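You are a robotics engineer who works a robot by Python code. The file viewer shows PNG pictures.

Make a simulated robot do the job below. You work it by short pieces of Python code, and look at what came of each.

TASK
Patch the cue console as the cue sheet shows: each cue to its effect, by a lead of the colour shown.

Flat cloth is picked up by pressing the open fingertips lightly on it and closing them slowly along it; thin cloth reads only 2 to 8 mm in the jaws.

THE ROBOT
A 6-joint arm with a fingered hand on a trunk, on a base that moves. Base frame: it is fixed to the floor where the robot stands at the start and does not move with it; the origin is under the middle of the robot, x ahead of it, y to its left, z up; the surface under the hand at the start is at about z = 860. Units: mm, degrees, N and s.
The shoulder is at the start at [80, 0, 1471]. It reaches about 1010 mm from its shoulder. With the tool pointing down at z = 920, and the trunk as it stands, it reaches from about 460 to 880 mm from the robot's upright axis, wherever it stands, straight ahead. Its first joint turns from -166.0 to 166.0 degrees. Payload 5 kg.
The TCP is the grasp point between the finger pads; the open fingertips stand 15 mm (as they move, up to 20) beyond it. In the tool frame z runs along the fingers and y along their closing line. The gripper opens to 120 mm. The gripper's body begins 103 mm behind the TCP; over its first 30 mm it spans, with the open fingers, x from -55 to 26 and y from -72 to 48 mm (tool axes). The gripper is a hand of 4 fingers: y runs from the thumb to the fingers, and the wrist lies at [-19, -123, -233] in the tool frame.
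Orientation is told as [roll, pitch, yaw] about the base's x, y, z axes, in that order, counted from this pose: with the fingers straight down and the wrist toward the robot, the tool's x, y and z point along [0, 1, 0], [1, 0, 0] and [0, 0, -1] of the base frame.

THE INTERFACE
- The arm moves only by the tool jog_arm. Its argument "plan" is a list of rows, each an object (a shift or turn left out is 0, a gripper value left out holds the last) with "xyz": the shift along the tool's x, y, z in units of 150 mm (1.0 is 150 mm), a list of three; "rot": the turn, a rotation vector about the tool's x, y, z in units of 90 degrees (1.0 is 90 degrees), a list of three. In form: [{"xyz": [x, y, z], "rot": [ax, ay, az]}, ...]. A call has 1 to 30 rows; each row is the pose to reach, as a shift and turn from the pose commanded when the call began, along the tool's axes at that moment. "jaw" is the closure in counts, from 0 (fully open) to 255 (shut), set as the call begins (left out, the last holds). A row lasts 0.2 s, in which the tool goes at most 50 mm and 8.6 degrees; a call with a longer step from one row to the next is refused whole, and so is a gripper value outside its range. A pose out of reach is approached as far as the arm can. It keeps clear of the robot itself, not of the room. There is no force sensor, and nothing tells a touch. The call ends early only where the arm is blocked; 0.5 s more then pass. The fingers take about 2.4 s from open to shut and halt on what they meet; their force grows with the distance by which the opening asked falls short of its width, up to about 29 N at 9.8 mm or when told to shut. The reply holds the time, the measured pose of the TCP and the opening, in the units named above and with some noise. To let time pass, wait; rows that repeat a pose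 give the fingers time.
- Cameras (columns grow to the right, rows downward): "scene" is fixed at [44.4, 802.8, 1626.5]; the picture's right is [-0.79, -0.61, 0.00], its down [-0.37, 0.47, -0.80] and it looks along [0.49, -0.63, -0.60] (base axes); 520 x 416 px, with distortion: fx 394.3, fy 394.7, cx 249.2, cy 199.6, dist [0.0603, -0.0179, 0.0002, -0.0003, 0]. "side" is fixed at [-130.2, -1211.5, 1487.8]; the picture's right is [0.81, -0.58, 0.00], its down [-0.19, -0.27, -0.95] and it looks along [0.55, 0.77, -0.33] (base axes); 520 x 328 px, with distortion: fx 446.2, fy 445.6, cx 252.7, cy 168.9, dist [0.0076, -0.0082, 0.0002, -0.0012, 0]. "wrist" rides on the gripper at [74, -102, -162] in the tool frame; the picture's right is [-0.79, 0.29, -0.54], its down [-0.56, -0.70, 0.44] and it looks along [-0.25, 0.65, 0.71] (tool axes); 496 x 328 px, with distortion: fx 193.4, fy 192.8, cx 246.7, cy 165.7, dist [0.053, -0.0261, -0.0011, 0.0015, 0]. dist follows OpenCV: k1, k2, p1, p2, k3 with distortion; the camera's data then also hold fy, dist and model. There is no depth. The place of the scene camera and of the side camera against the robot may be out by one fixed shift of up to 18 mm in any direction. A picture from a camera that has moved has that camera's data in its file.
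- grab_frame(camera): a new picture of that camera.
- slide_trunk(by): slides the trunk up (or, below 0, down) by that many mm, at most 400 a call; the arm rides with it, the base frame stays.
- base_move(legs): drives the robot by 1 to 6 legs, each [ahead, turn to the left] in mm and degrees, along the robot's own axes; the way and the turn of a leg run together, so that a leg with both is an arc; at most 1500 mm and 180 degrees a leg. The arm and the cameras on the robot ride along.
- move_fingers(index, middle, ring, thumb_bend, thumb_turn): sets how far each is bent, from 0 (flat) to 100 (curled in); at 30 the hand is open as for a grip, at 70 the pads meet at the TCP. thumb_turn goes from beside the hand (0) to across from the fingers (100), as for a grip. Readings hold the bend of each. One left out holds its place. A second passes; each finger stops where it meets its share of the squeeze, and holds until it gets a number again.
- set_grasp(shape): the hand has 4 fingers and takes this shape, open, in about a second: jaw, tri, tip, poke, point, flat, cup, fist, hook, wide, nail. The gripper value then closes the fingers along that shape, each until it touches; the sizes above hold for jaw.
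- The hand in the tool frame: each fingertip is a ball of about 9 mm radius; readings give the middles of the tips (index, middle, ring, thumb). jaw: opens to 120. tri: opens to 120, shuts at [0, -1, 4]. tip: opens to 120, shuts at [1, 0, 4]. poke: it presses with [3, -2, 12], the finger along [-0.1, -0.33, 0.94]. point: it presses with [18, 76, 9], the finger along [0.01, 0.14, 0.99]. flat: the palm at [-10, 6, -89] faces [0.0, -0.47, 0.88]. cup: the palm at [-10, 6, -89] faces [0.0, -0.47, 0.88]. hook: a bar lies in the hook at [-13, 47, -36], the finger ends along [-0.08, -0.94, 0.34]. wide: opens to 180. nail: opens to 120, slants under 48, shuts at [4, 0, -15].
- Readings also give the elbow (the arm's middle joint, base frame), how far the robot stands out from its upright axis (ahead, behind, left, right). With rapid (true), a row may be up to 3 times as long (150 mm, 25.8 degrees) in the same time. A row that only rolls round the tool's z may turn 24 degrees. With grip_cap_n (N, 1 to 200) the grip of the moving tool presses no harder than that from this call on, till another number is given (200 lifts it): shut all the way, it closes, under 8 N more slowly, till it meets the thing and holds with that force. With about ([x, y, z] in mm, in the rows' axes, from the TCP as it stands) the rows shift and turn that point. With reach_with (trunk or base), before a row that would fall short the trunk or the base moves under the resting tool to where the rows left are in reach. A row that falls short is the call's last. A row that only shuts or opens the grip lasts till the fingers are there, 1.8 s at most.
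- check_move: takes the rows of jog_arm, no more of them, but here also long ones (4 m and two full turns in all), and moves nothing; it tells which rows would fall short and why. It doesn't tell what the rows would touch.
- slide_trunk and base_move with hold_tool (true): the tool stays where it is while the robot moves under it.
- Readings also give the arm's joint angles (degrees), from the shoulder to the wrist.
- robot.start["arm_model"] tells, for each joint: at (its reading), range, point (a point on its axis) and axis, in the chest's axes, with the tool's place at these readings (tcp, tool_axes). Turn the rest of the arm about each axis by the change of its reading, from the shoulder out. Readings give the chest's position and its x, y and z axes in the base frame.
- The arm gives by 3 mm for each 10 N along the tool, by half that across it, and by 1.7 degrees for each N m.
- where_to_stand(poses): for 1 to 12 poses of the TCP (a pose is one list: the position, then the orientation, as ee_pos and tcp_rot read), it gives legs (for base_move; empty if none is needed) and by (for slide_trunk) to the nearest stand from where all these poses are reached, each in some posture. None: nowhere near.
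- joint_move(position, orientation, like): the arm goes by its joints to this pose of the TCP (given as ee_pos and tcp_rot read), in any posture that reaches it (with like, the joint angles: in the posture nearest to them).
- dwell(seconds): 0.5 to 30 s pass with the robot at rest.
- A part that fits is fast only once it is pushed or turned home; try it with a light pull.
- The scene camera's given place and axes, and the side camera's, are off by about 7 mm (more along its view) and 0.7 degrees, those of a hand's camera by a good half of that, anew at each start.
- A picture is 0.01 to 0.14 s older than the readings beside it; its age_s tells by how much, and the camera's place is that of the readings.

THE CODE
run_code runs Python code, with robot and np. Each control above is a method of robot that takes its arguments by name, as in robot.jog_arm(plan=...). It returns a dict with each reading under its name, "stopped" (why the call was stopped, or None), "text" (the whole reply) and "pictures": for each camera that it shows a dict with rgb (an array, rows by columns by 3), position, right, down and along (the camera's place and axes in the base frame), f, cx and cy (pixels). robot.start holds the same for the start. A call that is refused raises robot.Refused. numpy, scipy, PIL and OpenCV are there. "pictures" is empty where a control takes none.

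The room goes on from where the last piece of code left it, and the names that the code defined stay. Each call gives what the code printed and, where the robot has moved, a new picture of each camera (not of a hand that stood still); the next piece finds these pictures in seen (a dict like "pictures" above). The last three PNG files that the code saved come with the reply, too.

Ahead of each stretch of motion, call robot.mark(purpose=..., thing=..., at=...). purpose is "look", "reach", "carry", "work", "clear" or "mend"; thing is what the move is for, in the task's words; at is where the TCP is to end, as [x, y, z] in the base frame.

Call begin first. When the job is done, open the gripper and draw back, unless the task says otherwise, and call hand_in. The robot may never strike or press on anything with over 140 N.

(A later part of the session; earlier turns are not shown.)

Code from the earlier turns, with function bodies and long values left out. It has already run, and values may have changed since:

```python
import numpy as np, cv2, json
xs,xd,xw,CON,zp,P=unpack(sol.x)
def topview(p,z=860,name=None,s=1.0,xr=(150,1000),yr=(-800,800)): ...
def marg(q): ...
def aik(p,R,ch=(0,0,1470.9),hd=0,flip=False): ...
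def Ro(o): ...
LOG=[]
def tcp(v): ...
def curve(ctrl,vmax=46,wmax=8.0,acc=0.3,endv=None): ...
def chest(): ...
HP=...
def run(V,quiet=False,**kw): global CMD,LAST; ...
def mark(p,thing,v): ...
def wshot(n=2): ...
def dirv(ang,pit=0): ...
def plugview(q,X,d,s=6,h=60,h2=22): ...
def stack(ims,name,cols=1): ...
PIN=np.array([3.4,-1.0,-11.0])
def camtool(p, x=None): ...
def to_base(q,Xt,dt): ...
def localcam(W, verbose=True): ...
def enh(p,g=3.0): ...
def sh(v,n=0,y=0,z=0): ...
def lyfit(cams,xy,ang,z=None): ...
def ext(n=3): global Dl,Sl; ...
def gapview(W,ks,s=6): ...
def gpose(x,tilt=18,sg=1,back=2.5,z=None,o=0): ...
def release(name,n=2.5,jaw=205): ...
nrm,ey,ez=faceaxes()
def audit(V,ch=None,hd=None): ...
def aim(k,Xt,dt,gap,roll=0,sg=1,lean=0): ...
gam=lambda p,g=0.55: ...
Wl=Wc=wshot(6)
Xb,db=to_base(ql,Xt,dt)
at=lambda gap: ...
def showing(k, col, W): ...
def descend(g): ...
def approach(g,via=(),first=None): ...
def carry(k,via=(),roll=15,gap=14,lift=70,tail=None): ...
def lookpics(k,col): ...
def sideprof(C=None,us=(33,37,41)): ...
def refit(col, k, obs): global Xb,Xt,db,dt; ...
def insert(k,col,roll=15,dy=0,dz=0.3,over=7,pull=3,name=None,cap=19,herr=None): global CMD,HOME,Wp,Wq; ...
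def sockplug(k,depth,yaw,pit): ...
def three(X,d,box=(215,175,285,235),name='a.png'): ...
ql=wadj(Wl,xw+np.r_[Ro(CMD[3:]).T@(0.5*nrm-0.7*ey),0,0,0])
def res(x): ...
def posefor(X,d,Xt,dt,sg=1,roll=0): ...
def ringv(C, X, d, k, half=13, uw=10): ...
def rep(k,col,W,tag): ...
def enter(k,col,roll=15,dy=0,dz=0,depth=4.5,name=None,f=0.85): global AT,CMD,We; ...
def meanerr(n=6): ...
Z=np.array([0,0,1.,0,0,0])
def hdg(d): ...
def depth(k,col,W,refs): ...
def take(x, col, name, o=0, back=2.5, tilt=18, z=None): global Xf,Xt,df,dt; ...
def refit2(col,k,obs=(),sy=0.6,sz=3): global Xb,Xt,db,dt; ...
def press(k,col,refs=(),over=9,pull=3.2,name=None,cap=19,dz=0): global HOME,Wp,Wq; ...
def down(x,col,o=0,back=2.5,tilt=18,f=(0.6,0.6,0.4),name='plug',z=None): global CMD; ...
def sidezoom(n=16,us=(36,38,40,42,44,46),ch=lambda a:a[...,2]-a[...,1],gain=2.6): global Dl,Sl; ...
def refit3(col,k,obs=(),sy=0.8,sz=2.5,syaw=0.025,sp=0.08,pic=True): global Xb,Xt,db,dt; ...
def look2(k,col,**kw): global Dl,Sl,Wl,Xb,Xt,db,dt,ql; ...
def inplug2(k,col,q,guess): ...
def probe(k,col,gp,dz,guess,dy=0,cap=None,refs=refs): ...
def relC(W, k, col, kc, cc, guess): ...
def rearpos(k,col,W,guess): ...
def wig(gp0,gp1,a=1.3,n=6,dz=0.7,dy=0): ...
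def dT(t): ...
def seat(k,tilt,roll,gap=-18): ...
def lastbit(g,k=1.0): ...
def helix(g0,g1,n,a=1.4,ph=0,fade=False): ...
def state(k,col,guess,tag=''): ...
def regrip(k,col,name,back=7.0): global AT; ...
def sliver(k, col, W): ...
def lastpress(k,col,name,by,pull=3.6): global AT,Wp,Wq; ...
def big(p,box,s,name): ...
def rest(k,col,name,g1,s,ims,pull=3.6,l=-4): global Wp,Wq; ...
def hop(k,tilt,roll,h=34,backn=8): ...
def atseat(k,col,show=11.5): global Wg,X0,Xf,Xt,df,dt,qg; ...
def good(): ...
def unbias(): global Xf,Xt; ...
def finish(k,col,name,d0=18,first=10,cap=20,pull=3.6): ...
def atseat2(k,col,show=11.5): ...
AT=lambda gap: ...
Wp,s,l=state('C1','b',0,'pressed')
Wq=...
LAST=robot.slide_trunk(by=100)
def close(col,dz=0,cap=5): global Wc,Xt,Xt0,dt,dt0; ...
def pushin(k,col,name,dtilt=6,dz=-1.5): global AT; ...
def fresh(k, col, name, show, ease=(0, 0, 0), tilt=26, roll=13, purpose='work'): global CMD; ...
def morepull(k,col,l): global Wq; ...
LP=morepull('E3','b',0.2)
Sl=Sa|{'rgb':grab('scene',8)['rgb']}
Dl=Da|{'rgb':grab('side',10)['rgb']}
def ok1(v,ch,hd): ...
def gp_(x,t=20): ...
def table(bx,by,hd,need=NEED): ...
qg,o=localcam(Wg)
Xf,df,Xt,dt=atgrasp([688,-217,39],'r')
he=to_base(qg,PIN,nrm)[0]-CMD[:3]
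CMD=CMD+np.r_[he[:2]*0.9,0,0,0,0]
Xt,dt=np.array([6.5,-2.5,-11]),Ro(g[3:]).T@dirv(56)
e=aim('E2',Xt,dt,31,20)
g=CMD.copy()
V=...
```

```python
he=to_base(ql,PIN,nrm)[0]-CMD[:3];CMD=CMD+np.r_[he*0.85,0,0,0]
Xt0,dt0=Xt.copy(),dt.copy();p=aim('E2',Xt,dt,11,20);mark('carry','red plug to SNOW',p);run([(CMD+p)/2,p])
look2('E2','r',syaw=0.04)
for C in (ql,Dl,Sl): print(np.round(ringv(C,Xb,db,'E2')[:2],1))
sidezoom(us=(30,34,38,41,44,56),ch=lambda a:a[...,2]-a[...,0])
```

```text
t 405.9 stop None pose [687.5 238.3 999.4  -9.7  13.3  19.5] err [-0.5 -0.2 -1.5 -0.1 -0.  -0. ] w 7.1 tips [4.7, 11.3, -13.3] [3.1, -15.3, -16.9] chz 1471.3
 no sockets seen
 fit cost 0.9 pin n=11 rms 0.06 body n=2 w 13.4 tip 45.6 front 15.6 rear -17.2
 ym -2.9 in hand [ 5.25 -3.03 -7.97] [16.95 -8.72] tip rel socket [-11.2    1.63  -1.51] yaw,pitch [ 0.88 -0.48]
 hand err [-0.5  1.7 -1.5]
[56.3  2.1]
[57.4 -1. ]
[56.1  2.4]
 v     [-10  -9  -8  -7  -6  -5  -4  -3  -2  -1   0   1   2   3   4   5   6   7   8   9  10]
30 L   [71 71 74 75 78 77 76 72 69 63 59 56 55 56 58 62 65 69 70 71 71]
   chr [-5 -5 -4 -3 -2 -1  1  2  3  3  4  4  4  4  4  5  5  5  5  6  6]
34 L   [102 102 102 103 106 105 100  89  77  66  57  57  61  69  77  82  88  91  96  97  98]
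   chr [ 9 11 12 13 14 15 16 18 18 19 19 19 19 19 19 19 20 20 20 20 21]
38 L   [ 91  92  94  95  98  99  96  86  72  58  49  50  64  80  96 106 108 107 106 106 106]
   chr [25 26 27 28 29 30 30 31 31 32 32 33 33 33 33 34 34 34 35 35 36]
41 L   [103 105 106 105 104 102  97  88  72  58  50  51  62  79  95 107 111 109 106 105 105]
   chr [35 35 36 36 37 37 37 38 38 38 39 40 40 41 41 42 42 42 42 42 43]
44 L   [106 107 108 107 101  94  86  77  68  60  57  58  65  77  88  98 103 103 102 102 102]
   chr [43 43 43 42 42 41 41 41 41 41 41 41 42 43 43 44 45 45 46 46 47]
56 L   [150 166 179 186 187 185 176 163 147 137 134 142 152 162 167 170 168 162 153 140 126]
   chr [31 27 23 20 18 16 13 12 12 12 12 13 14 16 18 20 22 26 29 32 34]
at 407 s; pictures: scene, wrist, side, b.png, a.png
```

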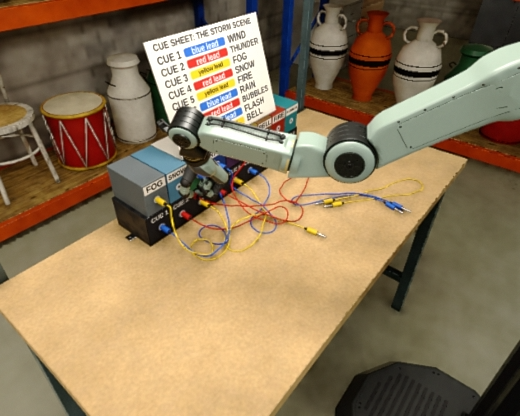

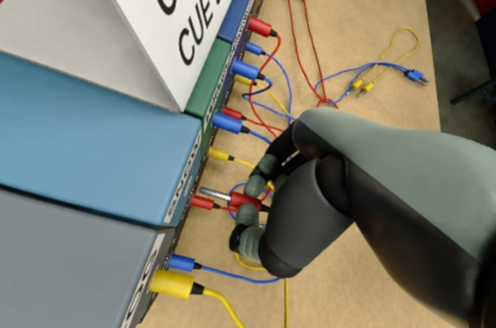

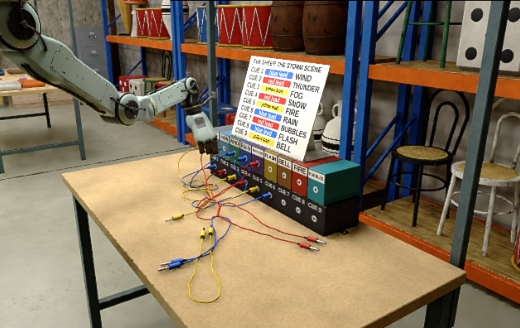

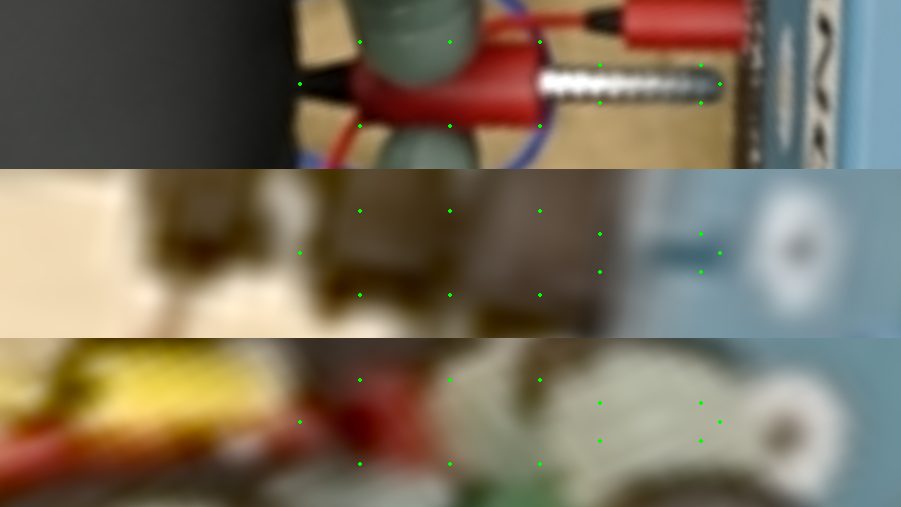

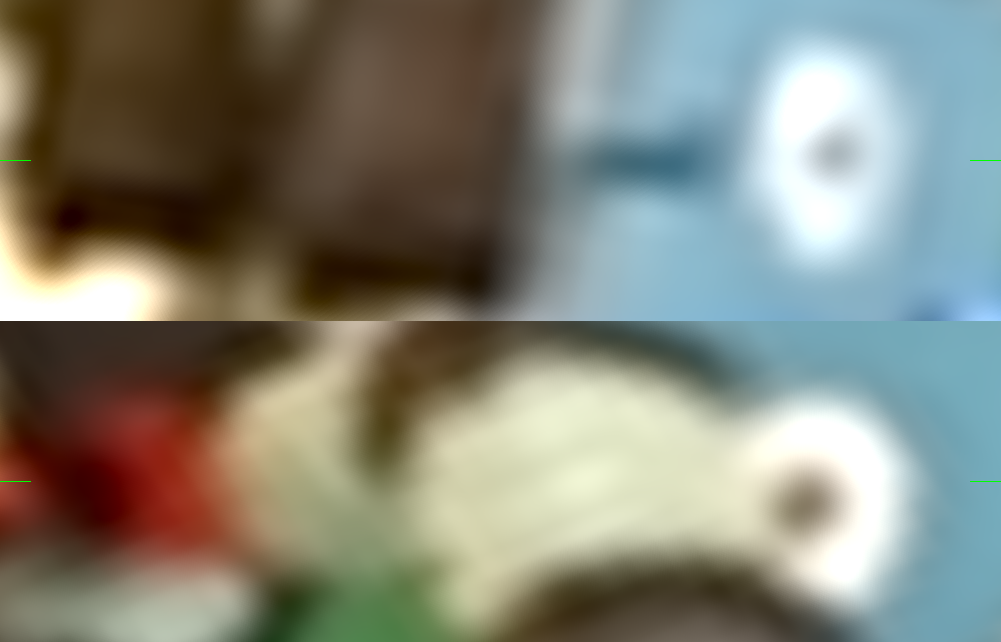

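```python
u0,v0,a=ringv(ql,Xb,db,'E2');L=a.min(2)[:,96:128].max(1);V_=(np.arange(len(L))-(len(L)-1)/2)/8;m=L>0.5*(L.max()+L.min());print(v0+(V_[m].min()+V_[m].max())/2)
enter('E2','r',roll=20,dy=1.2,dz=-1.1,name='red plug into SNOW',f=1.0)
```

```text
0.5062931373379693
  rows 1 margin 23 bend 35 step 0 elbow x 404 (>15) z 1274 gap 18 qend [-25.  56.  35. -21. -92. 132.]
t 408.1 stop None pose [704.9 239.8 999.7 -10.1  14.   19.6] err [ 1.7 -0.4  0.3  0.3  0.2  0.1] w 7.1 tips [4.6, 12.2, -14.2] [3.1, -15.3, -16.9] chz 1471.3
  entered slip -0.4 side [0.1 0.1] pin [0.  0.2 0.2 0.4 0.1] showing 22.3 (hc 6) abs 22.7 load [ 0.7 -0.6 -1.1] w 7.1
at 408 s; pictures: scene, wrist, side, a.png
```

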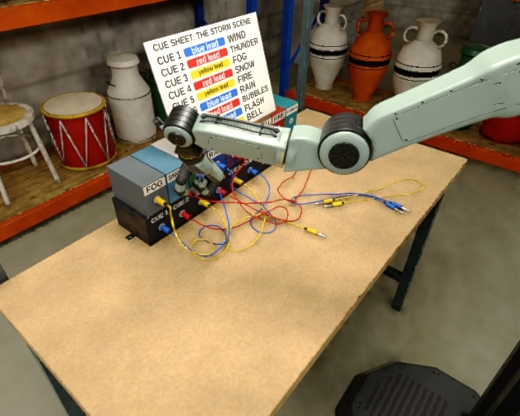

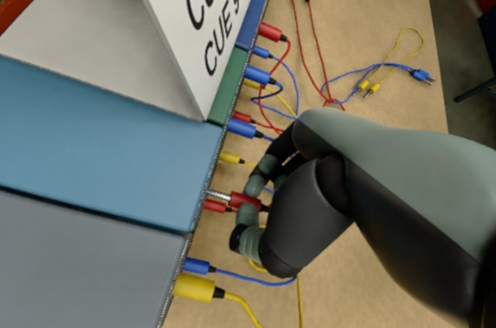

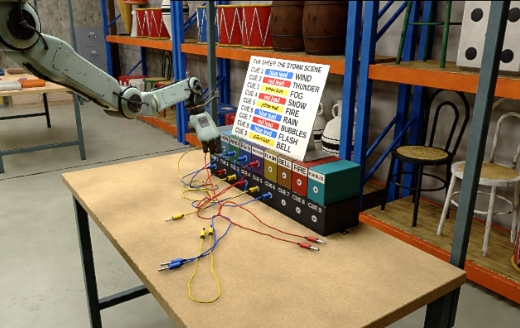

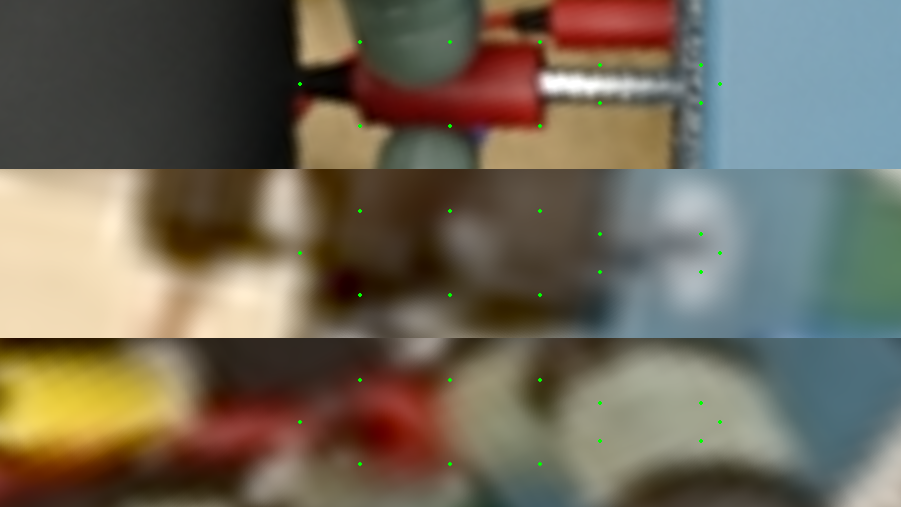

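```python
def slidein(k,col,name,tilt=26,roll=13):
    mark('work','press home the '+name,AT(-18))
    run([AT(-8),AT(-12),AT(-16),AT(-19),AT(-21.3)],quiet=True,grip_cap_n=14);W,s,l=state(k,col,12,'slid in')
    if s>15 or LAST['gripper_width']<4: stack(gapview(W,[k],8),'a.png');print('SHORT');return False
    return fresh(k,col,name,s,ease=(min(l,0),0,0),tilt=tilt,roll=roll)
def rest(k,col,name,g1,s,ims,pull=4.2,l=-4):
    global Wp,Wq,LP
    g2=g1-(s+1.0)-max(0.3,5.0+l);n=max(3,int(round((g1-g2)/1.4)))
    run(helix(g1,g2,n,1.2,ph=1.257*6,fade=True),quiet=True);Wp,s,l=state(k,col,0,'pressed');ims+=gapview(Wp,[k],8)
    if s>1.0 or LAST['gripper_width']<4.5: stack(ims,'a.png');print('NOT HOME');return False
    b=sh(CMD,l-4.3);mark('work','light pull on the '+name,b);run([(CMD+b)/2,b],grip_cap_n=14,quiet=True)
    Wq,s,LP=state(k,col,0,'pulled');ims+=gapview(Wq,[k],8);stack(ims,'a.png');return s<1.0
print(slidein('E2','r','red plug in SNOW',roll=15))
```

```text
slid in showing 12.3 (front says 12.1) load [-2.4 -0.8  2. ] [-3.2 -1.3  0.4] in tool [ 3.3 -2.1 -7.8] w 6.0
 no sockets seen
 fit cost 0.4 pin n=0 rms 0.00 body n=3 w 14.4 tip nan front 15.7 rear -17.3
 off [ 1.8  0.1 -0. ] hdg -1.2 in tool [ 9.27 -3.52 -9.  ] [25.82  0.18] he [-0.7 -1.4  0.9]
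 unbiased [ 8.2  -3.52 -9.52]
t 412.8 stop None pose [715.3 240.9 994.4  -1.2  26.   15.1] err [-0.8 -1.1 -0.5 -0.1 -0.   0.1] w 10.1 tips [5.4, 11.6, -15.5] [3.0, -16.0, -17.1] chz 1470.2
 fix [ 1.2  1.7 -1.6] depth 18.3 rows 2 margin 27 bend 46 step 2 elbow x 364 (>15) z 1218 gap 11 qend [-28.  48.  46. -31. -87. 131.]
  half showing 7.4 (front says 7.6) load [-5.3 -2.3 -0.3] [-3.3 -2.4 -1.9] in tool [  7.5  -2.3 -13.5] w 9.2
  pressed showing -0.7 (front says -0.1) load [-5.8 -1.3 -0.3] [-6.6 -1.3 -0.6] in tool [  7.   -2.6 -13.6] w 9.2
  pulled showing 0.1 (front says 0.2) load [ 3.3 -2.2  1.9] [ 4.6 -2.1  1.1] in tool [  6.2  -2.7 -11.5] w 7.3
True
at 417 s; pictures: scene, wrist, side, b.png, a.png
```

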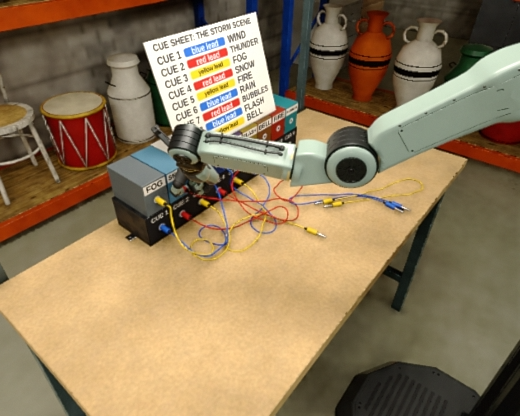

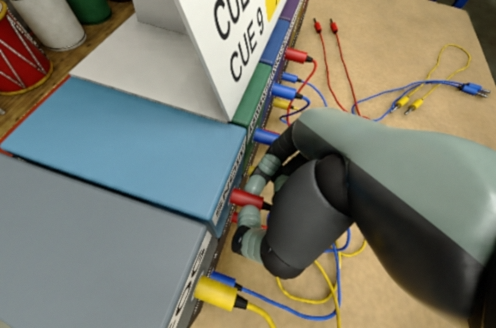

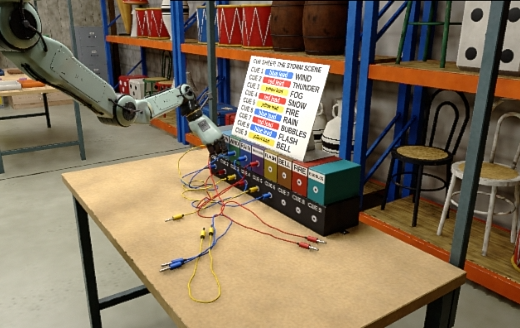

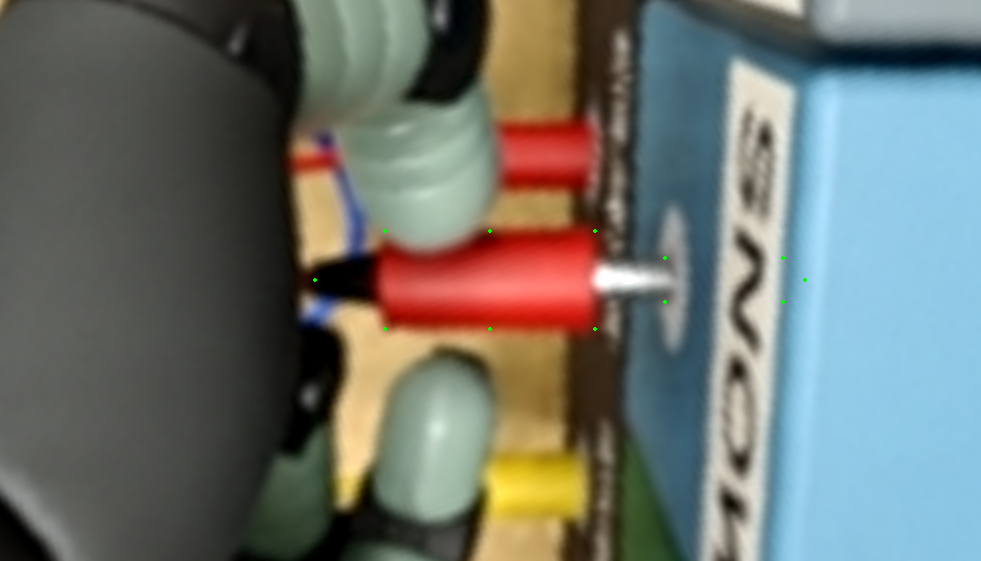

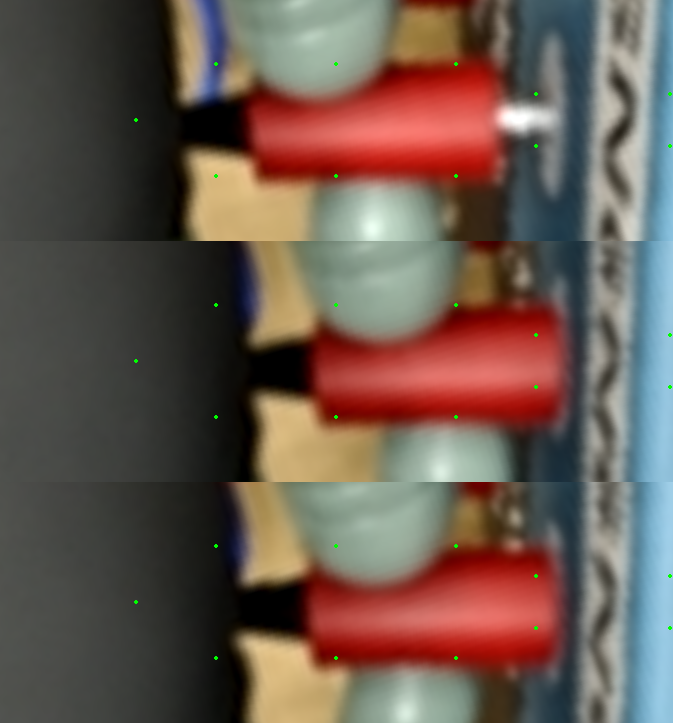

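```python
release('red plug in SNOW',3.5,jaw=203)
ext(10)
print(LAST['gripper_width'])
topview(gam(Sl,0.7),zp,'a.png',2.0,(230,800),(-450,250))
topview(gam(Dl,0.7),zp,'b.png',2.0,(230,800),(-450,250))
big(gam(Dl,0.7),(120,60,440,300),4,'c.png')
```

```text
25.7
at 418 s; pictures: scene, wrist, side, a.png, b.png, c.png
```

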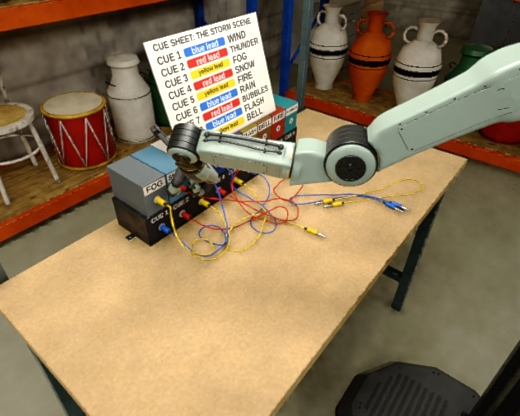

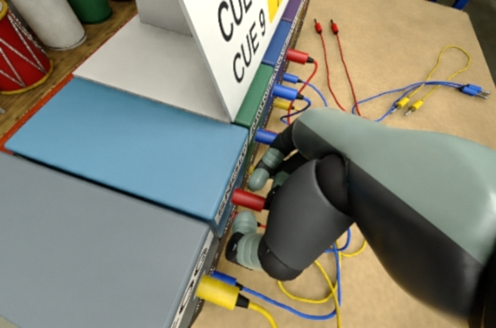

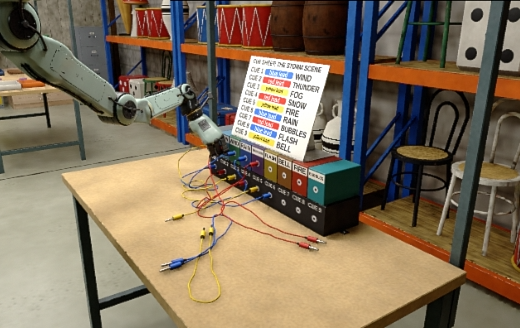

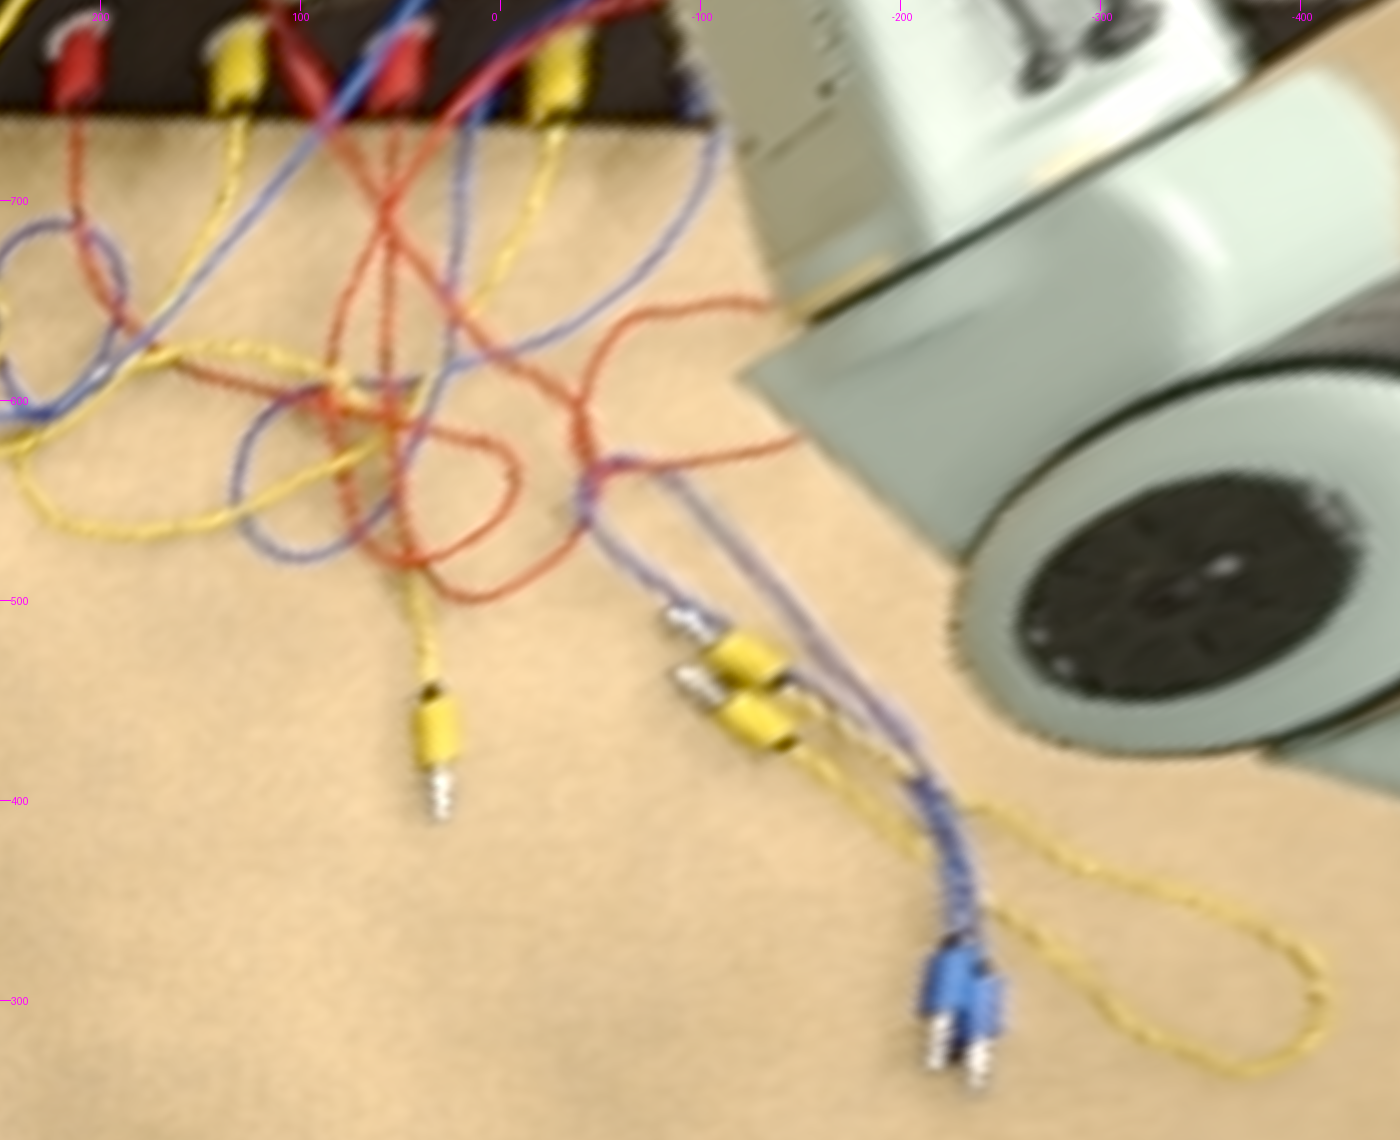

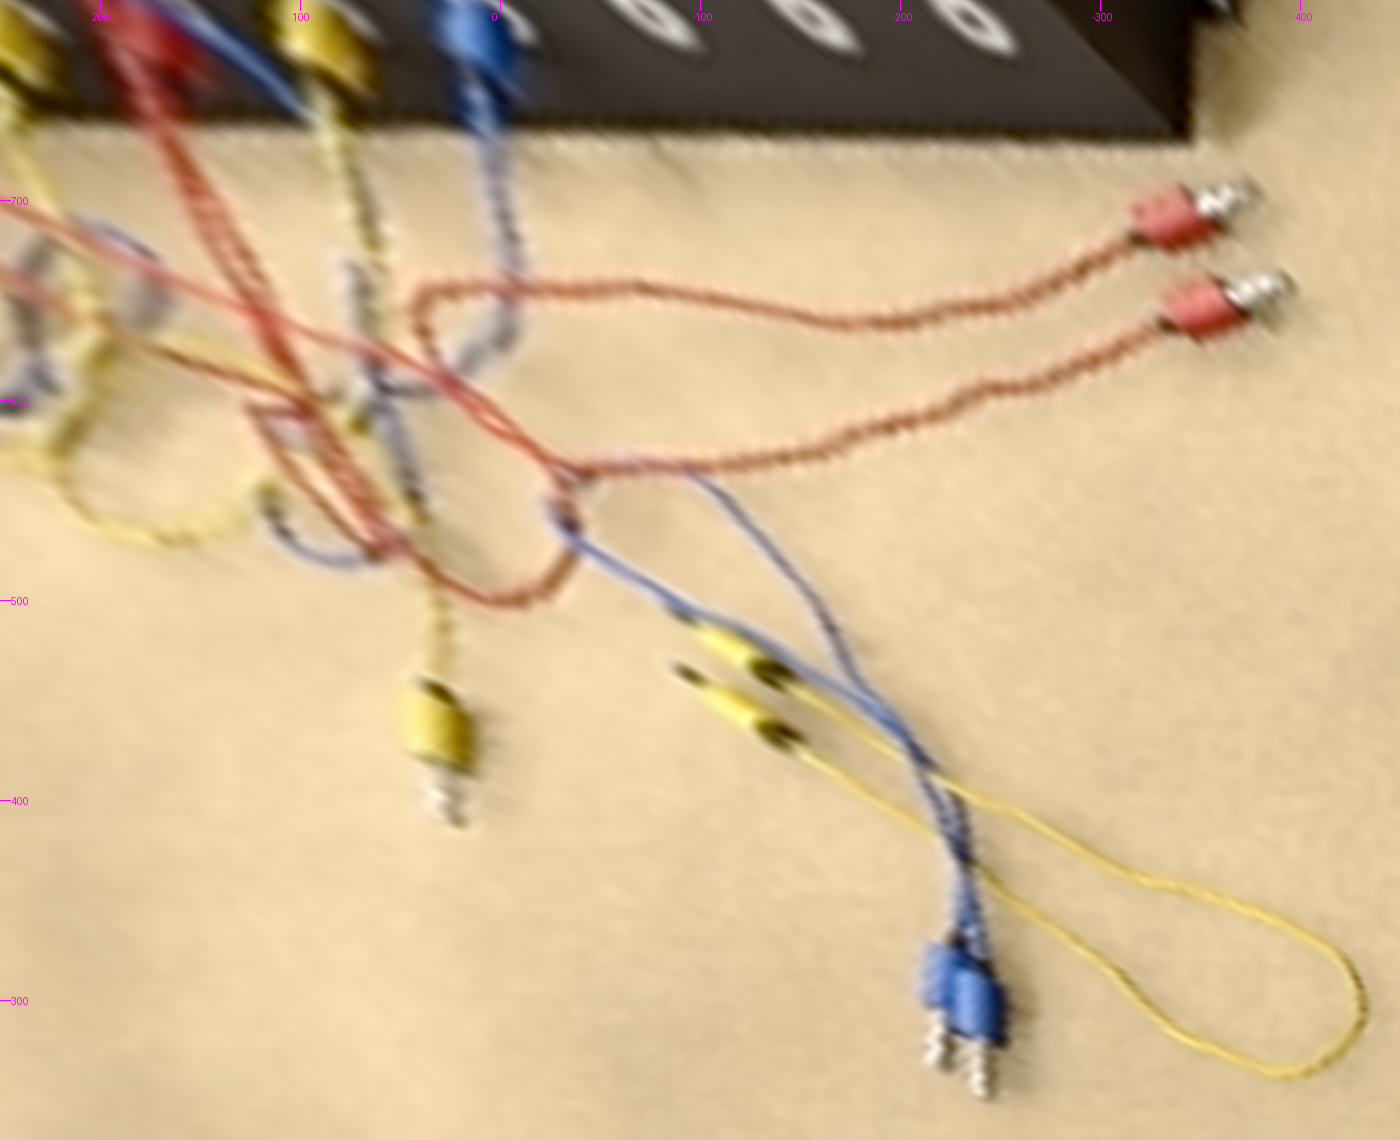

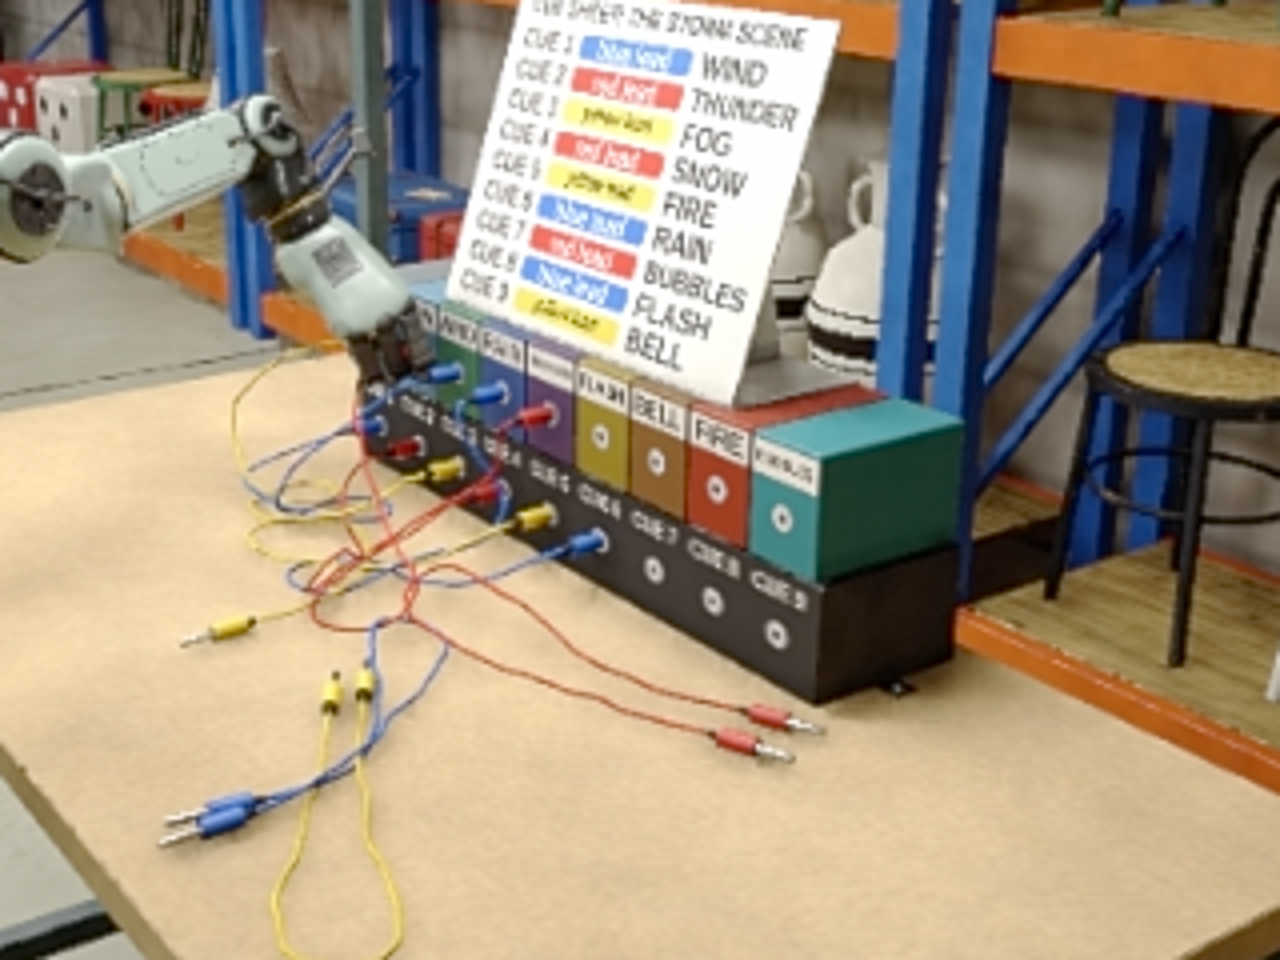

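```python
W=wshot(4);qw,o=localcam(W)
Pa=lyfit([Dl],(692,-337),-70);Pc=lyfit([Dl],(648,-352),-70);print(Pa,Pc)
print(lyfit([qw],Pa[:2],Pa[2]),lyfit([qw],Pc[:2],Pc[2]))
stack([topview(gam(Dl,0.7),zp,None,5,(600,760),(-420,-260)),topview(qw,zp,None,5,(600,760),(-420,-260))],'a.png',2)
print(HP.round(0))
for P,nm in ((Pc,'Pc'),(Pa,'Pa')):
  for tl,ro in ((20,0),(25,0),(25,5),(28,5)):
    for ps in (-70,-60,-50,-40,-30,-20):
        g=gpose(np.r_[P[:2],ps],tl,back=3.5);g[5]=ro;print(nm,tl,ro,ps,audit([g]))
```

```text
no sockets seen
[ 689.2  -336.69  -67.63] [ 645.02 -351.91  -71.69]
[ 691.18 -337.63  -70.07] [ 647.34 -353.3   -72.52]
[[  29.   45.  -80.]
 [ -60.   30.  -90.]
 [ -45.   10.  -40.]
 [  29.  -60. -110.]
 [ -60.  -60. -150.]
 [  74. -102. -162.]
 [  18.   40.  -40.]
 [   0.   28.    4.]
 [   0.  -28.    4.]]
Pc 20 0 -70 OUT OF REACH at rows [0]
Pc 20 0 -60 OUT OF REACH at rows [0]
Pc 20 0 -50 OUT OF REACH at rows [0]
Pc 20 0 -40 OUT OF REACH at rows [0]
Pc 20 0 -30 rows 1 margin 27 bend 29 step 0 elbow x 375 (>15) z 1204 gap 31 qend [ 18.  44.  29. -44. -69. 123.]
Pc 20 0 -20 rows 1 margin 41 bend 43 step 0 elbow x 337 (>15) z 1166 gap 47 qend [ 20.  37.  43. -41. -66. 110.]
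Pc 25 0 -70 OUT OF REACH at rows [0]
Pc 25 0 -60 OUT OF REACH at rows [0]
Pc 25 0 -50 OUT OF REACH at rows [0]
Pc 25 0 -40 OUT OF REACH at rows [0]
Pc 25 0 -30 rows 1 margin 35 bend 37 step 0 elbow x 353 (>15) z 1179 gap 44 qend [ 18.  39.  37. -45. -68. 125.]
Pc 25 0 -20 rows 1 margin 46 bend 48 step 0 elbow x 319 (>15) z 1150 gap 60 qend [ 20.  33.  48. -42. -64. 112.]
Pc 25 5 -70 OUT OF REACH at rows [0]
Pc 25 5 -60 OUT OF REACH at rows [0]
Pc 25 5 -50 OUT OF REACH at rows [0]
Pc 25 5 -40 rows 1 margin 24 bend 26 step 0 elbow x 381 (>15) z 1211 gap 39 qend [ 18.  45.  26. -42. -70. 136.]
Pc 25 5 -30 rows 1 margin 40 bend 42 step 0 elbow x 341 (>15) z 1169 gap 51 qend [ 20.  37.  42. -39. -68. 122.]
Pc 25 5 -20 rows 1 margin 49 bend 51 step 0 elbow x 314 (>15) z 1148 gap 65 qend [ 21.  33.  51. -36. -64. 109.]
Pc 28 5 -70 OUT OF REACH at rows [0]
Pc 28 5 -60 OUT OF REACH at rows [0]
Pc 28 5 -50 OUT OF REACH at rows [0]
Pc 28 5 -40 rows 1 margin 29 bend 31 step 0 elbow x 369 (>15) z 1196 gap 45 qend [ 18.  43.  31. -43. -69. 137.]
Pc 28 5 -30 rows 1 margin 43 bend 45 step 0 elbow x 332 (>15) z 1160 gap 59 qend [ 19.  35.  45. -41. -67. 124.]
Pc 28 5 -20 rows 1 margin 51 bend 53 step 0 elbow x 305 (>15) z 1140 gap 74 qend [ 21.  31.  53. -37. -62. 111.]
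Pa 20 0 -70 OUT OF REACH at rows [0]
Pa 20 0 -60 OUT OF REACH at rows [0]
Pa 20 0 -50 OUT OF REACH at rows [0]
Pa 20 0 -40 OUT OF REACH at rows [0]
Pa 20 0 -30 OUT OF REACH at rows [0]
Pa 20 0 -20 OUT OF REACH at rows [0]
Pa 25 0 -70 OUT OF REACH at rows [0]
Pa 25 0 -60 OUT OF REACH at rows [0]
Pa 25 0 -50 OUT OF REACH at rows [0]
Pa 25 0 -40 OUT OF REACH at rows [0]
Pa 25 0 -30 OUT OF REACH at rows [0]
Pa 25 0 -20 rows 1 margin 24 bend 26 step 0 elbow x 379 (>15) z 1207 gap 17 qend [ 17.  45.  26. -47. -58. 123.]
Pa 25 5 -70 OUT OF REACH at rows [0]
Pa 25 5 -60 OUT OF REACH at rows [0]
Pa 25 5 -50 OUT OF REACH at rows [0]
Pa 25 5 -40 OUT OF REACH at rows [0]
Pa 25 5 -30 OUT OF REACH at rows [0]
Pa 25 5 -20 rows 1 margin 30 bend 32 step 0 elbow x 367 (>15) z 1195 gap 21 qend [ 19.  42.  32. -40. -59. 117.]
Pa 28 5 -70 OUT OF REACH at rows [0]
Pa 28 5 -60 OUT OF REACH at rows [0]
Pa 28 5 -50 OUT OF REACH at rows [0]
Pa 28 5 -40 OUT OF REACH at rows [0]
Pa 28 5 -30 OUT OF REACH at rows [0]
Pa 28 5 -20 rows 1 margin 34 bend 36 step 0 elbow x 355 (>15) z 1182 gap 30 qend [ 19.  40.  36. -40. -58. 119.]
at 418 s; pictures: a.png
```

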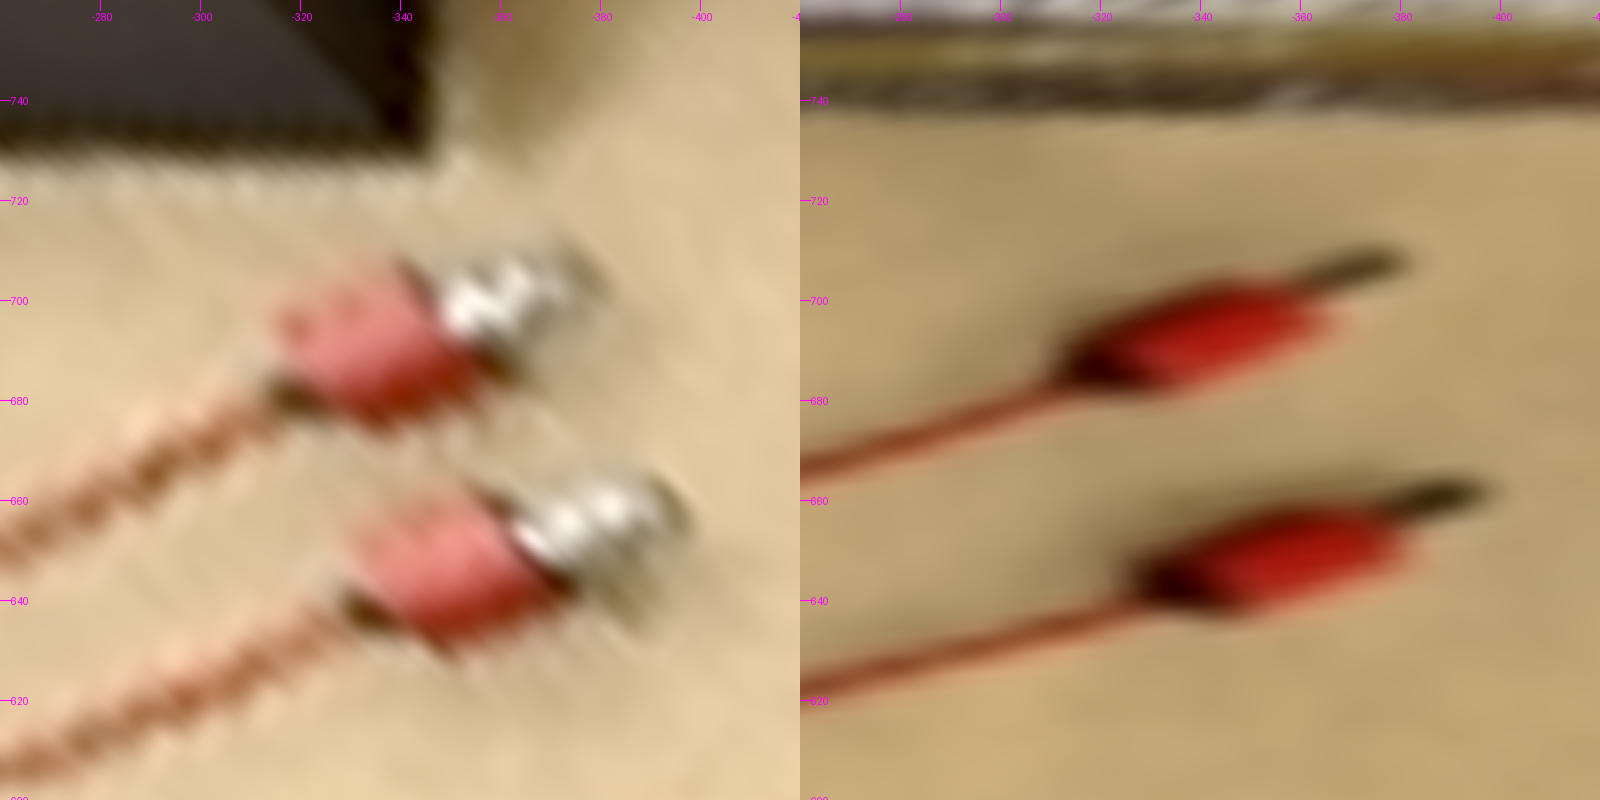

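```python
Pc=np.array([646.5,-353,-72.]);ch,hd=chest()
for dzz in (-60,-90,-130):
  for tl,ro in ((20,0),(22,2),(24,3)):
    for ps in (-60,-52,-45):
        g=gpose(np.r_[Pc[:2],ps],tl,back=3.5);g[5]=ro;wr=tcp(g)+Ro(g[3:])@[-19,-123,-233]
        print(dzz,tl,ro,ps,audit([g],ch+[0,0,dzz],hd),'wrist',wr.round(0))
# the earlier skewed pinch, from the log
for i,(c,r) in enumerate(LOG):
    if c[2]<872 : print(i,c.round(1),r['gripper_width'],r['clock'])
```

```text
-60 20 0 -60 OUT OF REACH at rows [0] wrist [ 702. -205. 1068.]
-60 20 0 -52 OUT OF REACH at rows [0] wrist [ 681. -199. 1068.]
-60 20 0 -45 rows 1 margin 20 bend 22 step 0 elbow x 411 (>15) z 1193 gap 10 qend [ 17.  52.  22. -42. -81. 134.] wrist [ 662. -196. 1068.]
-60 22 2 -60 OUT OF REACH at rows [0] wrist [ 692. -202. 1068.]
-60 22 2 -52 OUT OF REACH at rows [0] wrist [ 671. -198. 1068.]
-60 22 2 -45 rows 1 margin 30 bend 32 step 0 elbow x 392 (>15) z 1165 gap 19 qend [ 17.  48.  32. -41. -83. 132.] wrist [ 652. -196. 1068.]
-60 24 3 -60 OUT OF REACH at rows [0] wrist [ 686. -198. 1066.]
-60 24 3 -52 rows 1 margin 15 bend 17 step 0 elbow x 419 (>15) z 1207 gap 17 qend [ 17.  55.  17. -41. -80. 144.] wrist [ 664. -194. 1066.]
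-60 24 3 -45 rows 1 margin 32 bend 37 step 0 elbow x 382 (>15) z 1151 gap 25 qend [ 17.  45.  37. -41. -83. 132.] wrist [ 645. -193. 1066.]
-90 20 0 -60 OUT OF REACH at rows [0] wrist [ 702. -205. 1068.]
-90 20 0 -52 OUT OF REACH at rows [0] wrist [ 681. -199. 1068.]
-90 20 0 -45 rows 1 margin 27 bend 36 step 0 elbow x 396 (>15) z 1139 gap 10 qend [ 17.  48.  36. -41. -88. 127.] wrist [ 662. -196. 1068.]
-90 22 2 -60 OUT OF REACH at rows [0] wrist [ 692. -202. 1068.]
-90 22 2 -52 rows 1 margin 27 bend 29 step 0 elbow x 410 (>15) z 1160 gap 11 qend [ 17.  52.  29. -40. -88. 137.] wrist [ 671. -198. 1068.]
-90 22 2 -45 rows 1 margin 27 bend 42 step 0 elbow x 383 (>15) z 1122 gap 19 qend [ 17.  46.  42. -40. -88. 127.] wrist [ 652. -196. 1068.]
-90 24 3 -60 OUT OF REACH at rows [0] wrist [ 686. -198. 1066.]
-90 24 3 -52 rows 1 margin 27 bend 34 step 0 elbow x 399 (>15) z 1143 gap 17 qend [ 17.  49.  34. -40. -88. 137.] wrist [ 664. -194. 1066.]
-90 24 3 -45 rows 1 margin 27 bend 45 step 0 elbow x 375 (>15) z 1112 gap 25 qend [ 17.  44.  45. -41. -88. 128.] wrist [ 645. -193. 1066.]
-130 20 0 -60 OUT OF REACH at rows [0] wrist [ 702. -205. 1068.]
-130 20 0 -52 rows 1 margin 20 bend 35 step 0 elbow x 411 (>15) z 1123 gap 3 qend [ 17.  52.  35. -41. -95. 131.] wrist [ 681. -199. 1068.]
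-130 20 0 -45 rows 1 margin 21 bend 46 step 0 elbow x 389 (>15) z 1090 gap 10 qend [ 17.  47.  46. -41. -94. 122.] wrist [ 662. -196. 1068.]
-130 22 2 -60 rows 1 margin 21 bend 23 step 0 elbow x 430 (>15) z 1158 gap 4 qend [ 17.  58.  23. -39. -93. 143.] wrist [ 692. -202. 1068.]
-130 22 2 -52 rows 1 margin 20 bend 41 step 0 elbow x 399 (>15) z 1104 gap 11 qend [ 17.  49.  41. -40. -95. 131.] wrist [ 671. -198. 1068.]
-130 22 2 -45 rows 1 margin 21 bend 50 step 0 elbow x 379 (>15) z 1077 gap 19 qend [ 17.  45.  50. -41. -94. 122.] wrist [ 652. -196. 1068.]
-130 24 3 -60 rows 1 margin 20 bend 30 step 0 elbow x 419 (>15) z 1135 gap 10 qend [ 17.  54.  30. -39. -95. 142.] wrist [ 686. -198. 1066.]
-130 24 3 -52 rows 1 margin 20 bend 45 step 0 elbow x 391 (>15) z 1093 gap 17 qend [ 17.  47.  45. -41. -95. 131.] wrist [ 664. -194. 1066.]
-130 24 3 -45 rows 1 margin 22 bend 53 step 0 elbow x 372 (>15) z 1068 gap 25 qend [ 17.  43.  53. -41. -93. 123.] wrist [ 645. -193. 1066.]
1 [538.8 236.9 869.   37.6  30.    0. ] 37.3 5.7
5 [507.7 277.6 867.5  38.4  18.    0. ] 26.9 15.6
6 [507.7 277.6 867.5  38.4  18.    0. ] 10.1 17.1
15 [424.8 401.9 867.3 176.   18.    0. ] 29.4 37.0
16 [424.8 401.9 867.3 176.   18.    0. ] 8.5 38.8
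23 [453.8 523.5 867.3 122.6  18.    0. ] 28.5 55.9
24 [450.1 517.6 867.3 122.6  18.    0. ] 20.9 57.1
25 [450.1 517.6 866.5 122.6  18.    0. ] 8.4 58.4
31 [355.   42.2 867.8  90.1 -38.    0. ] 21.5 75.5
32 [360.   42.2 867.   90.1 -38.    0. ] 10.0 78.0
36 [683.4  -0.3 866.6 154.9 -20.    0. ] 24.4 87.4
37 [683.4  -0.3 866.3 154.9 -20.    0. ] 9.9 88.9
51 [ 590.7 -207.8  866.6   63.3   18.     0. ] 24.0 115.9
52 [ 590.7 -207.8  866.6   63.3   18.     0. ] 10.4 117.4
55 [591.8 123.4 871.9  26.3  17.    0. ] 0.4 131.0
57 [557.4  97.8 866.6  69.2  17.    0. ] 25.7 136.1
58 [560.2 108.5 866.3  72.3  17.    0. ] 25.7 137.1
59 [560.2 108.5 866.3  72.3  17.    0. ] 8.6 138.6
70 [588.1 -42.2 867.5  77.  -14.    0. ] 23.4 155.6
71 [588.1 -42.2 867.5  77.  -14.    0. ] 8.1 157.1
72 [ 586.  -143.   867.8  188.   -14.     0. ] 8.4 161.6
73 [ 586.  -143.   867.8  188.   -14.     0. ] 25.9 163.3
75 [ 587.  -153.2  866.6  -14.7   18.     0. ] 25.6 170.7
76 [ 587.  -153.2  866.6  -14.7   18.     0. ] 12.3 172.0
83 [643.6 -55.5 867.3  62.   -5.    0. ] 26.1 184.9
84 [645.5 -55.1 867.3  62.   -5.    0. ] 9.2 186.2
85 [ 590.  -143.   867.9  186.    -5.     0. ] 7.8 191.1
86 [ 590.  -143.   867.9  186.    -5.     0. ] 25.1 192.8
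88 [ 592.5 -149.1  866.6  -16.5   18.     0. ] 24.9 200.1
89 [ 592.5 -149.1  866.6  -16.5   18.     0. ] 9.8 201.6
98 [544.6 231.5 866.3  62.6  18.    0. ] 24.6 214.8
99 [544.6 231.5 866.3  62.6  18.    0. ] 9.3 216.3
107 [430.7 435.7 866.4 135.6  18.    0. ] 25.5 232.3
108 [430.7 435.7 866.4 135.6  18.    0. ] 10.1 233.8
206 [498.9 549.7 866.2 108.8  20.    0. ] 25.3 364.9
207 [498.9 549.7 866.2 108.8  20.    0. ] 16.7 365.6
208 [498.9 549.7 866.2 108.8  20.    0. ] 10.9 366.3
222 [ 707.8 -223.2  866.6   24.    21.     0. ] 31.2 389.8
223 [ 707.8 -223.2  866.6   24.    21.     0. ] 18.8 391.1
224 [ 681.8 -221.2  867.4   24.    21.     0. ] 10.9 393.2
225 [ 681.8 -221.2  866.6   24.    21.     0. ] 10.8 393.9
226 [ 683.6 -221.9  867.2   24.    21.     0. ] 24.6 395.3
227 [ 685.2 -219.8  866.3   38.    20.     0. ] 24.0 396.2
228 [ 687.  -219.4  866.5   50.    20.     0. ] 23.6 397.1
229 [ 687.  -219.4  866.5   50.    20.     0. ] 8.2 398.6
at 418 s; pictures: none, as the robot has not moved
```

```python
g=gpose(np.r_[Pc[:2],-50.],22,back=1.5,z=866.4);g[5]=2
h=g+114*Z;c0=CMD.copy();u0=np.r_[-Ro(CMD[3:])[:,2],0,0,0]
V=curve([c0,sh(c0+u0*22,-4),sh(c0+u0*55,-45),[615,150,1075,-5,24,8],[600,-120,1070,-25,22,4],[622,-330,1030,-46,22,2],h+8*Z,h],vmax=46)
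print(audit(V));print(V.round(0))
```

```text
rows 18 margin -1 bend 39 step 12 elbow x 290 (>15) z 1123 gap 25 qend [ 17.  49.  39. -40. -92. 131.]
[[ 718.  239. 1007.   -1.   26.   15.]
 [ 692.  231. 1026.   -1.   26.   15.]
 [ 658.  212. 1046.   -2.   26.   13.]
 [ 636.  178. 1060.   -4.   25.   11.]
 [ 623.  136. 1067.   -6.   24.    9.]
 [ 616.   93. 1070.   -9.   24.    8.]
 [ 612.   49. 1071.  -13.   23.    7.]
 [ 609.    6. 1071.  -16.   23.    6.]
 [ 607.  -38. 1069.  -19.   23.    5.]
 [ 606.  -82. 1067.  -23.   22.    5.]
 [ 606. -126. 1063.  -27.   22.    4.]
 [ 608. -169. 1057.  -30.   22.    4.]
 [ 611. -213. 1050.  -34.   22.    3.]
 [ 616. -255. 1041.  -39.   22.    3.]
 [ 623. -297. 1028.  -43.   22.    2.]
 [ 633. -330. 1010.  -47.   22.    2.]
 [ 642. -347.  992.  -49.   22.    2.]
 [ 646. -352.  980.  -50.   22.    2.]]
at 418 s; pictures: none, as the robot has not moved
```

```python
ch,hd=chest()
for v in V:
    q=aik(tcp(v),Ro(v[3:]),ch,hd);print(v.round(0),q.round(0),round(marg(q)))
```

```text
[ 718.  239. 1007.   -1.   26.   15.] [-28.  44.  55. -31. -92. 128.] 23
[ 692.  231. 1026.   -1.   26.   15.] [-29.  40.  66. -32. -98. 125.] 17
[ 658.  212. 1046.   -2.   26.   13.] [ -29.   35.   78.  -34. -105.  121.] 10
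[ 636.  178. 1060.   -4.   25.   11.] [ -28.   32.   86.  -37. -110.  117.] 5
[ 623.  136. 1067.   -6.   24.    9.] [ -26.   30.   90.  -39. -113.  114.] 2
[ 616.   93. 1070.   -9.   24.    8.] [ -22.   29.   93.  -41. -115.  111.] 0
[ 612.   49. 1071.  -13.   23.    7.] [ -19.   27.   95.  -42. -115.  109.] 0
[ 609.    6. 1071.  -16.   23.    6.] [ -15.   27.   96.  -42. -116.  108.] -1
[ 607.  -38. 1069.  -19.   23.    5.] [ -10.   27.   96.  -43. -115.  107.] 0
[ 606.  -82. 1067.  -23.   22.    5.] [  -6.   27.   95.  -43. -114.  106.] 1
[ 606. -126. 1063.  -27.   22.    4.] [  -2.   28.   93.  -43. -113.  106.] 2
[ 608. -169. 1057.  -30.   22.    4.] [   2.   29.   90.  -43. -112.  107.] 3
[ 611. -213. 1050.  -34.   22.    3.] [   6.   31.   85.  -42. -110.  109.] 5
[ 616. -255. 1041.  -39.   22.    3.] [  10.   34.   78.  -42. -107.  112.] 8
[ 623. -297. 1028.  -43.   22.    2.] [  13.   37.   69.  -42. -104.  116.] 11
[ 633. -330. 1010.  -47.   22.    2.] [ 16.  42.  57. -41. -99. 122.] 16
[ 642. -347.  992.  -49.   22.    2.] [ 17.  47.  46. -40. -95. 128.] 20
[ 646. -352.  980.  -50.   22.    2.] [ 17.  49.  39. -40. -92. 131.] 23
at 418 s; pictures: none, as the robot has not moved
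```

```python
V=curve([c0,sh(c0+u0*22,-4),sh(c0+u0*52,-45)+[0,0,0,0,5,0],[620,150,1058,-5,35,8],[605,-120,1050,-25,33,4],[622,-330,1020,-46,24,2],h+8*Z,h],vmax=46)
a=audit(V);print(a)
if 'OUT' not in a and int(a.split()[3])>5:
    mark('clear','red plug in SNOW',V[2]);print(V[2])
    mark('reach','red plug for CUE 7',g);run(V)
    W=wshot(3);qw,o=localcam(W);ext();x=lyfit([qw],Pc[:2],Pc[2]);print(x,list(o))
    topview(qw,zp,'a.png',5,(580,760),(-440,-260))
```

```text
rows 17 margin 9 bend 39 step 13 elbow x 257 (>15) z 1104 gap 26 qend [ 17.  49.  39. -40. -92. 131.]
[ 654.63  206.68 1042.48   -2.35   31.63   12.88]
t 422.1 stop None pose [ 647.2 -355.1  982.9  -49.9   22.1    2.1] err [ 1.7 -3.2  2.5  0.1  0.1  0.1] w 25.6 tips [3.7, 22.0, -14.9] [3.1, -21.6, -15.9] chz 1469.9
 no sockets seen
[ 659.04 -380.49  -60.44] []
at 422 s; pictures: scene, wrist, side, a.png
```

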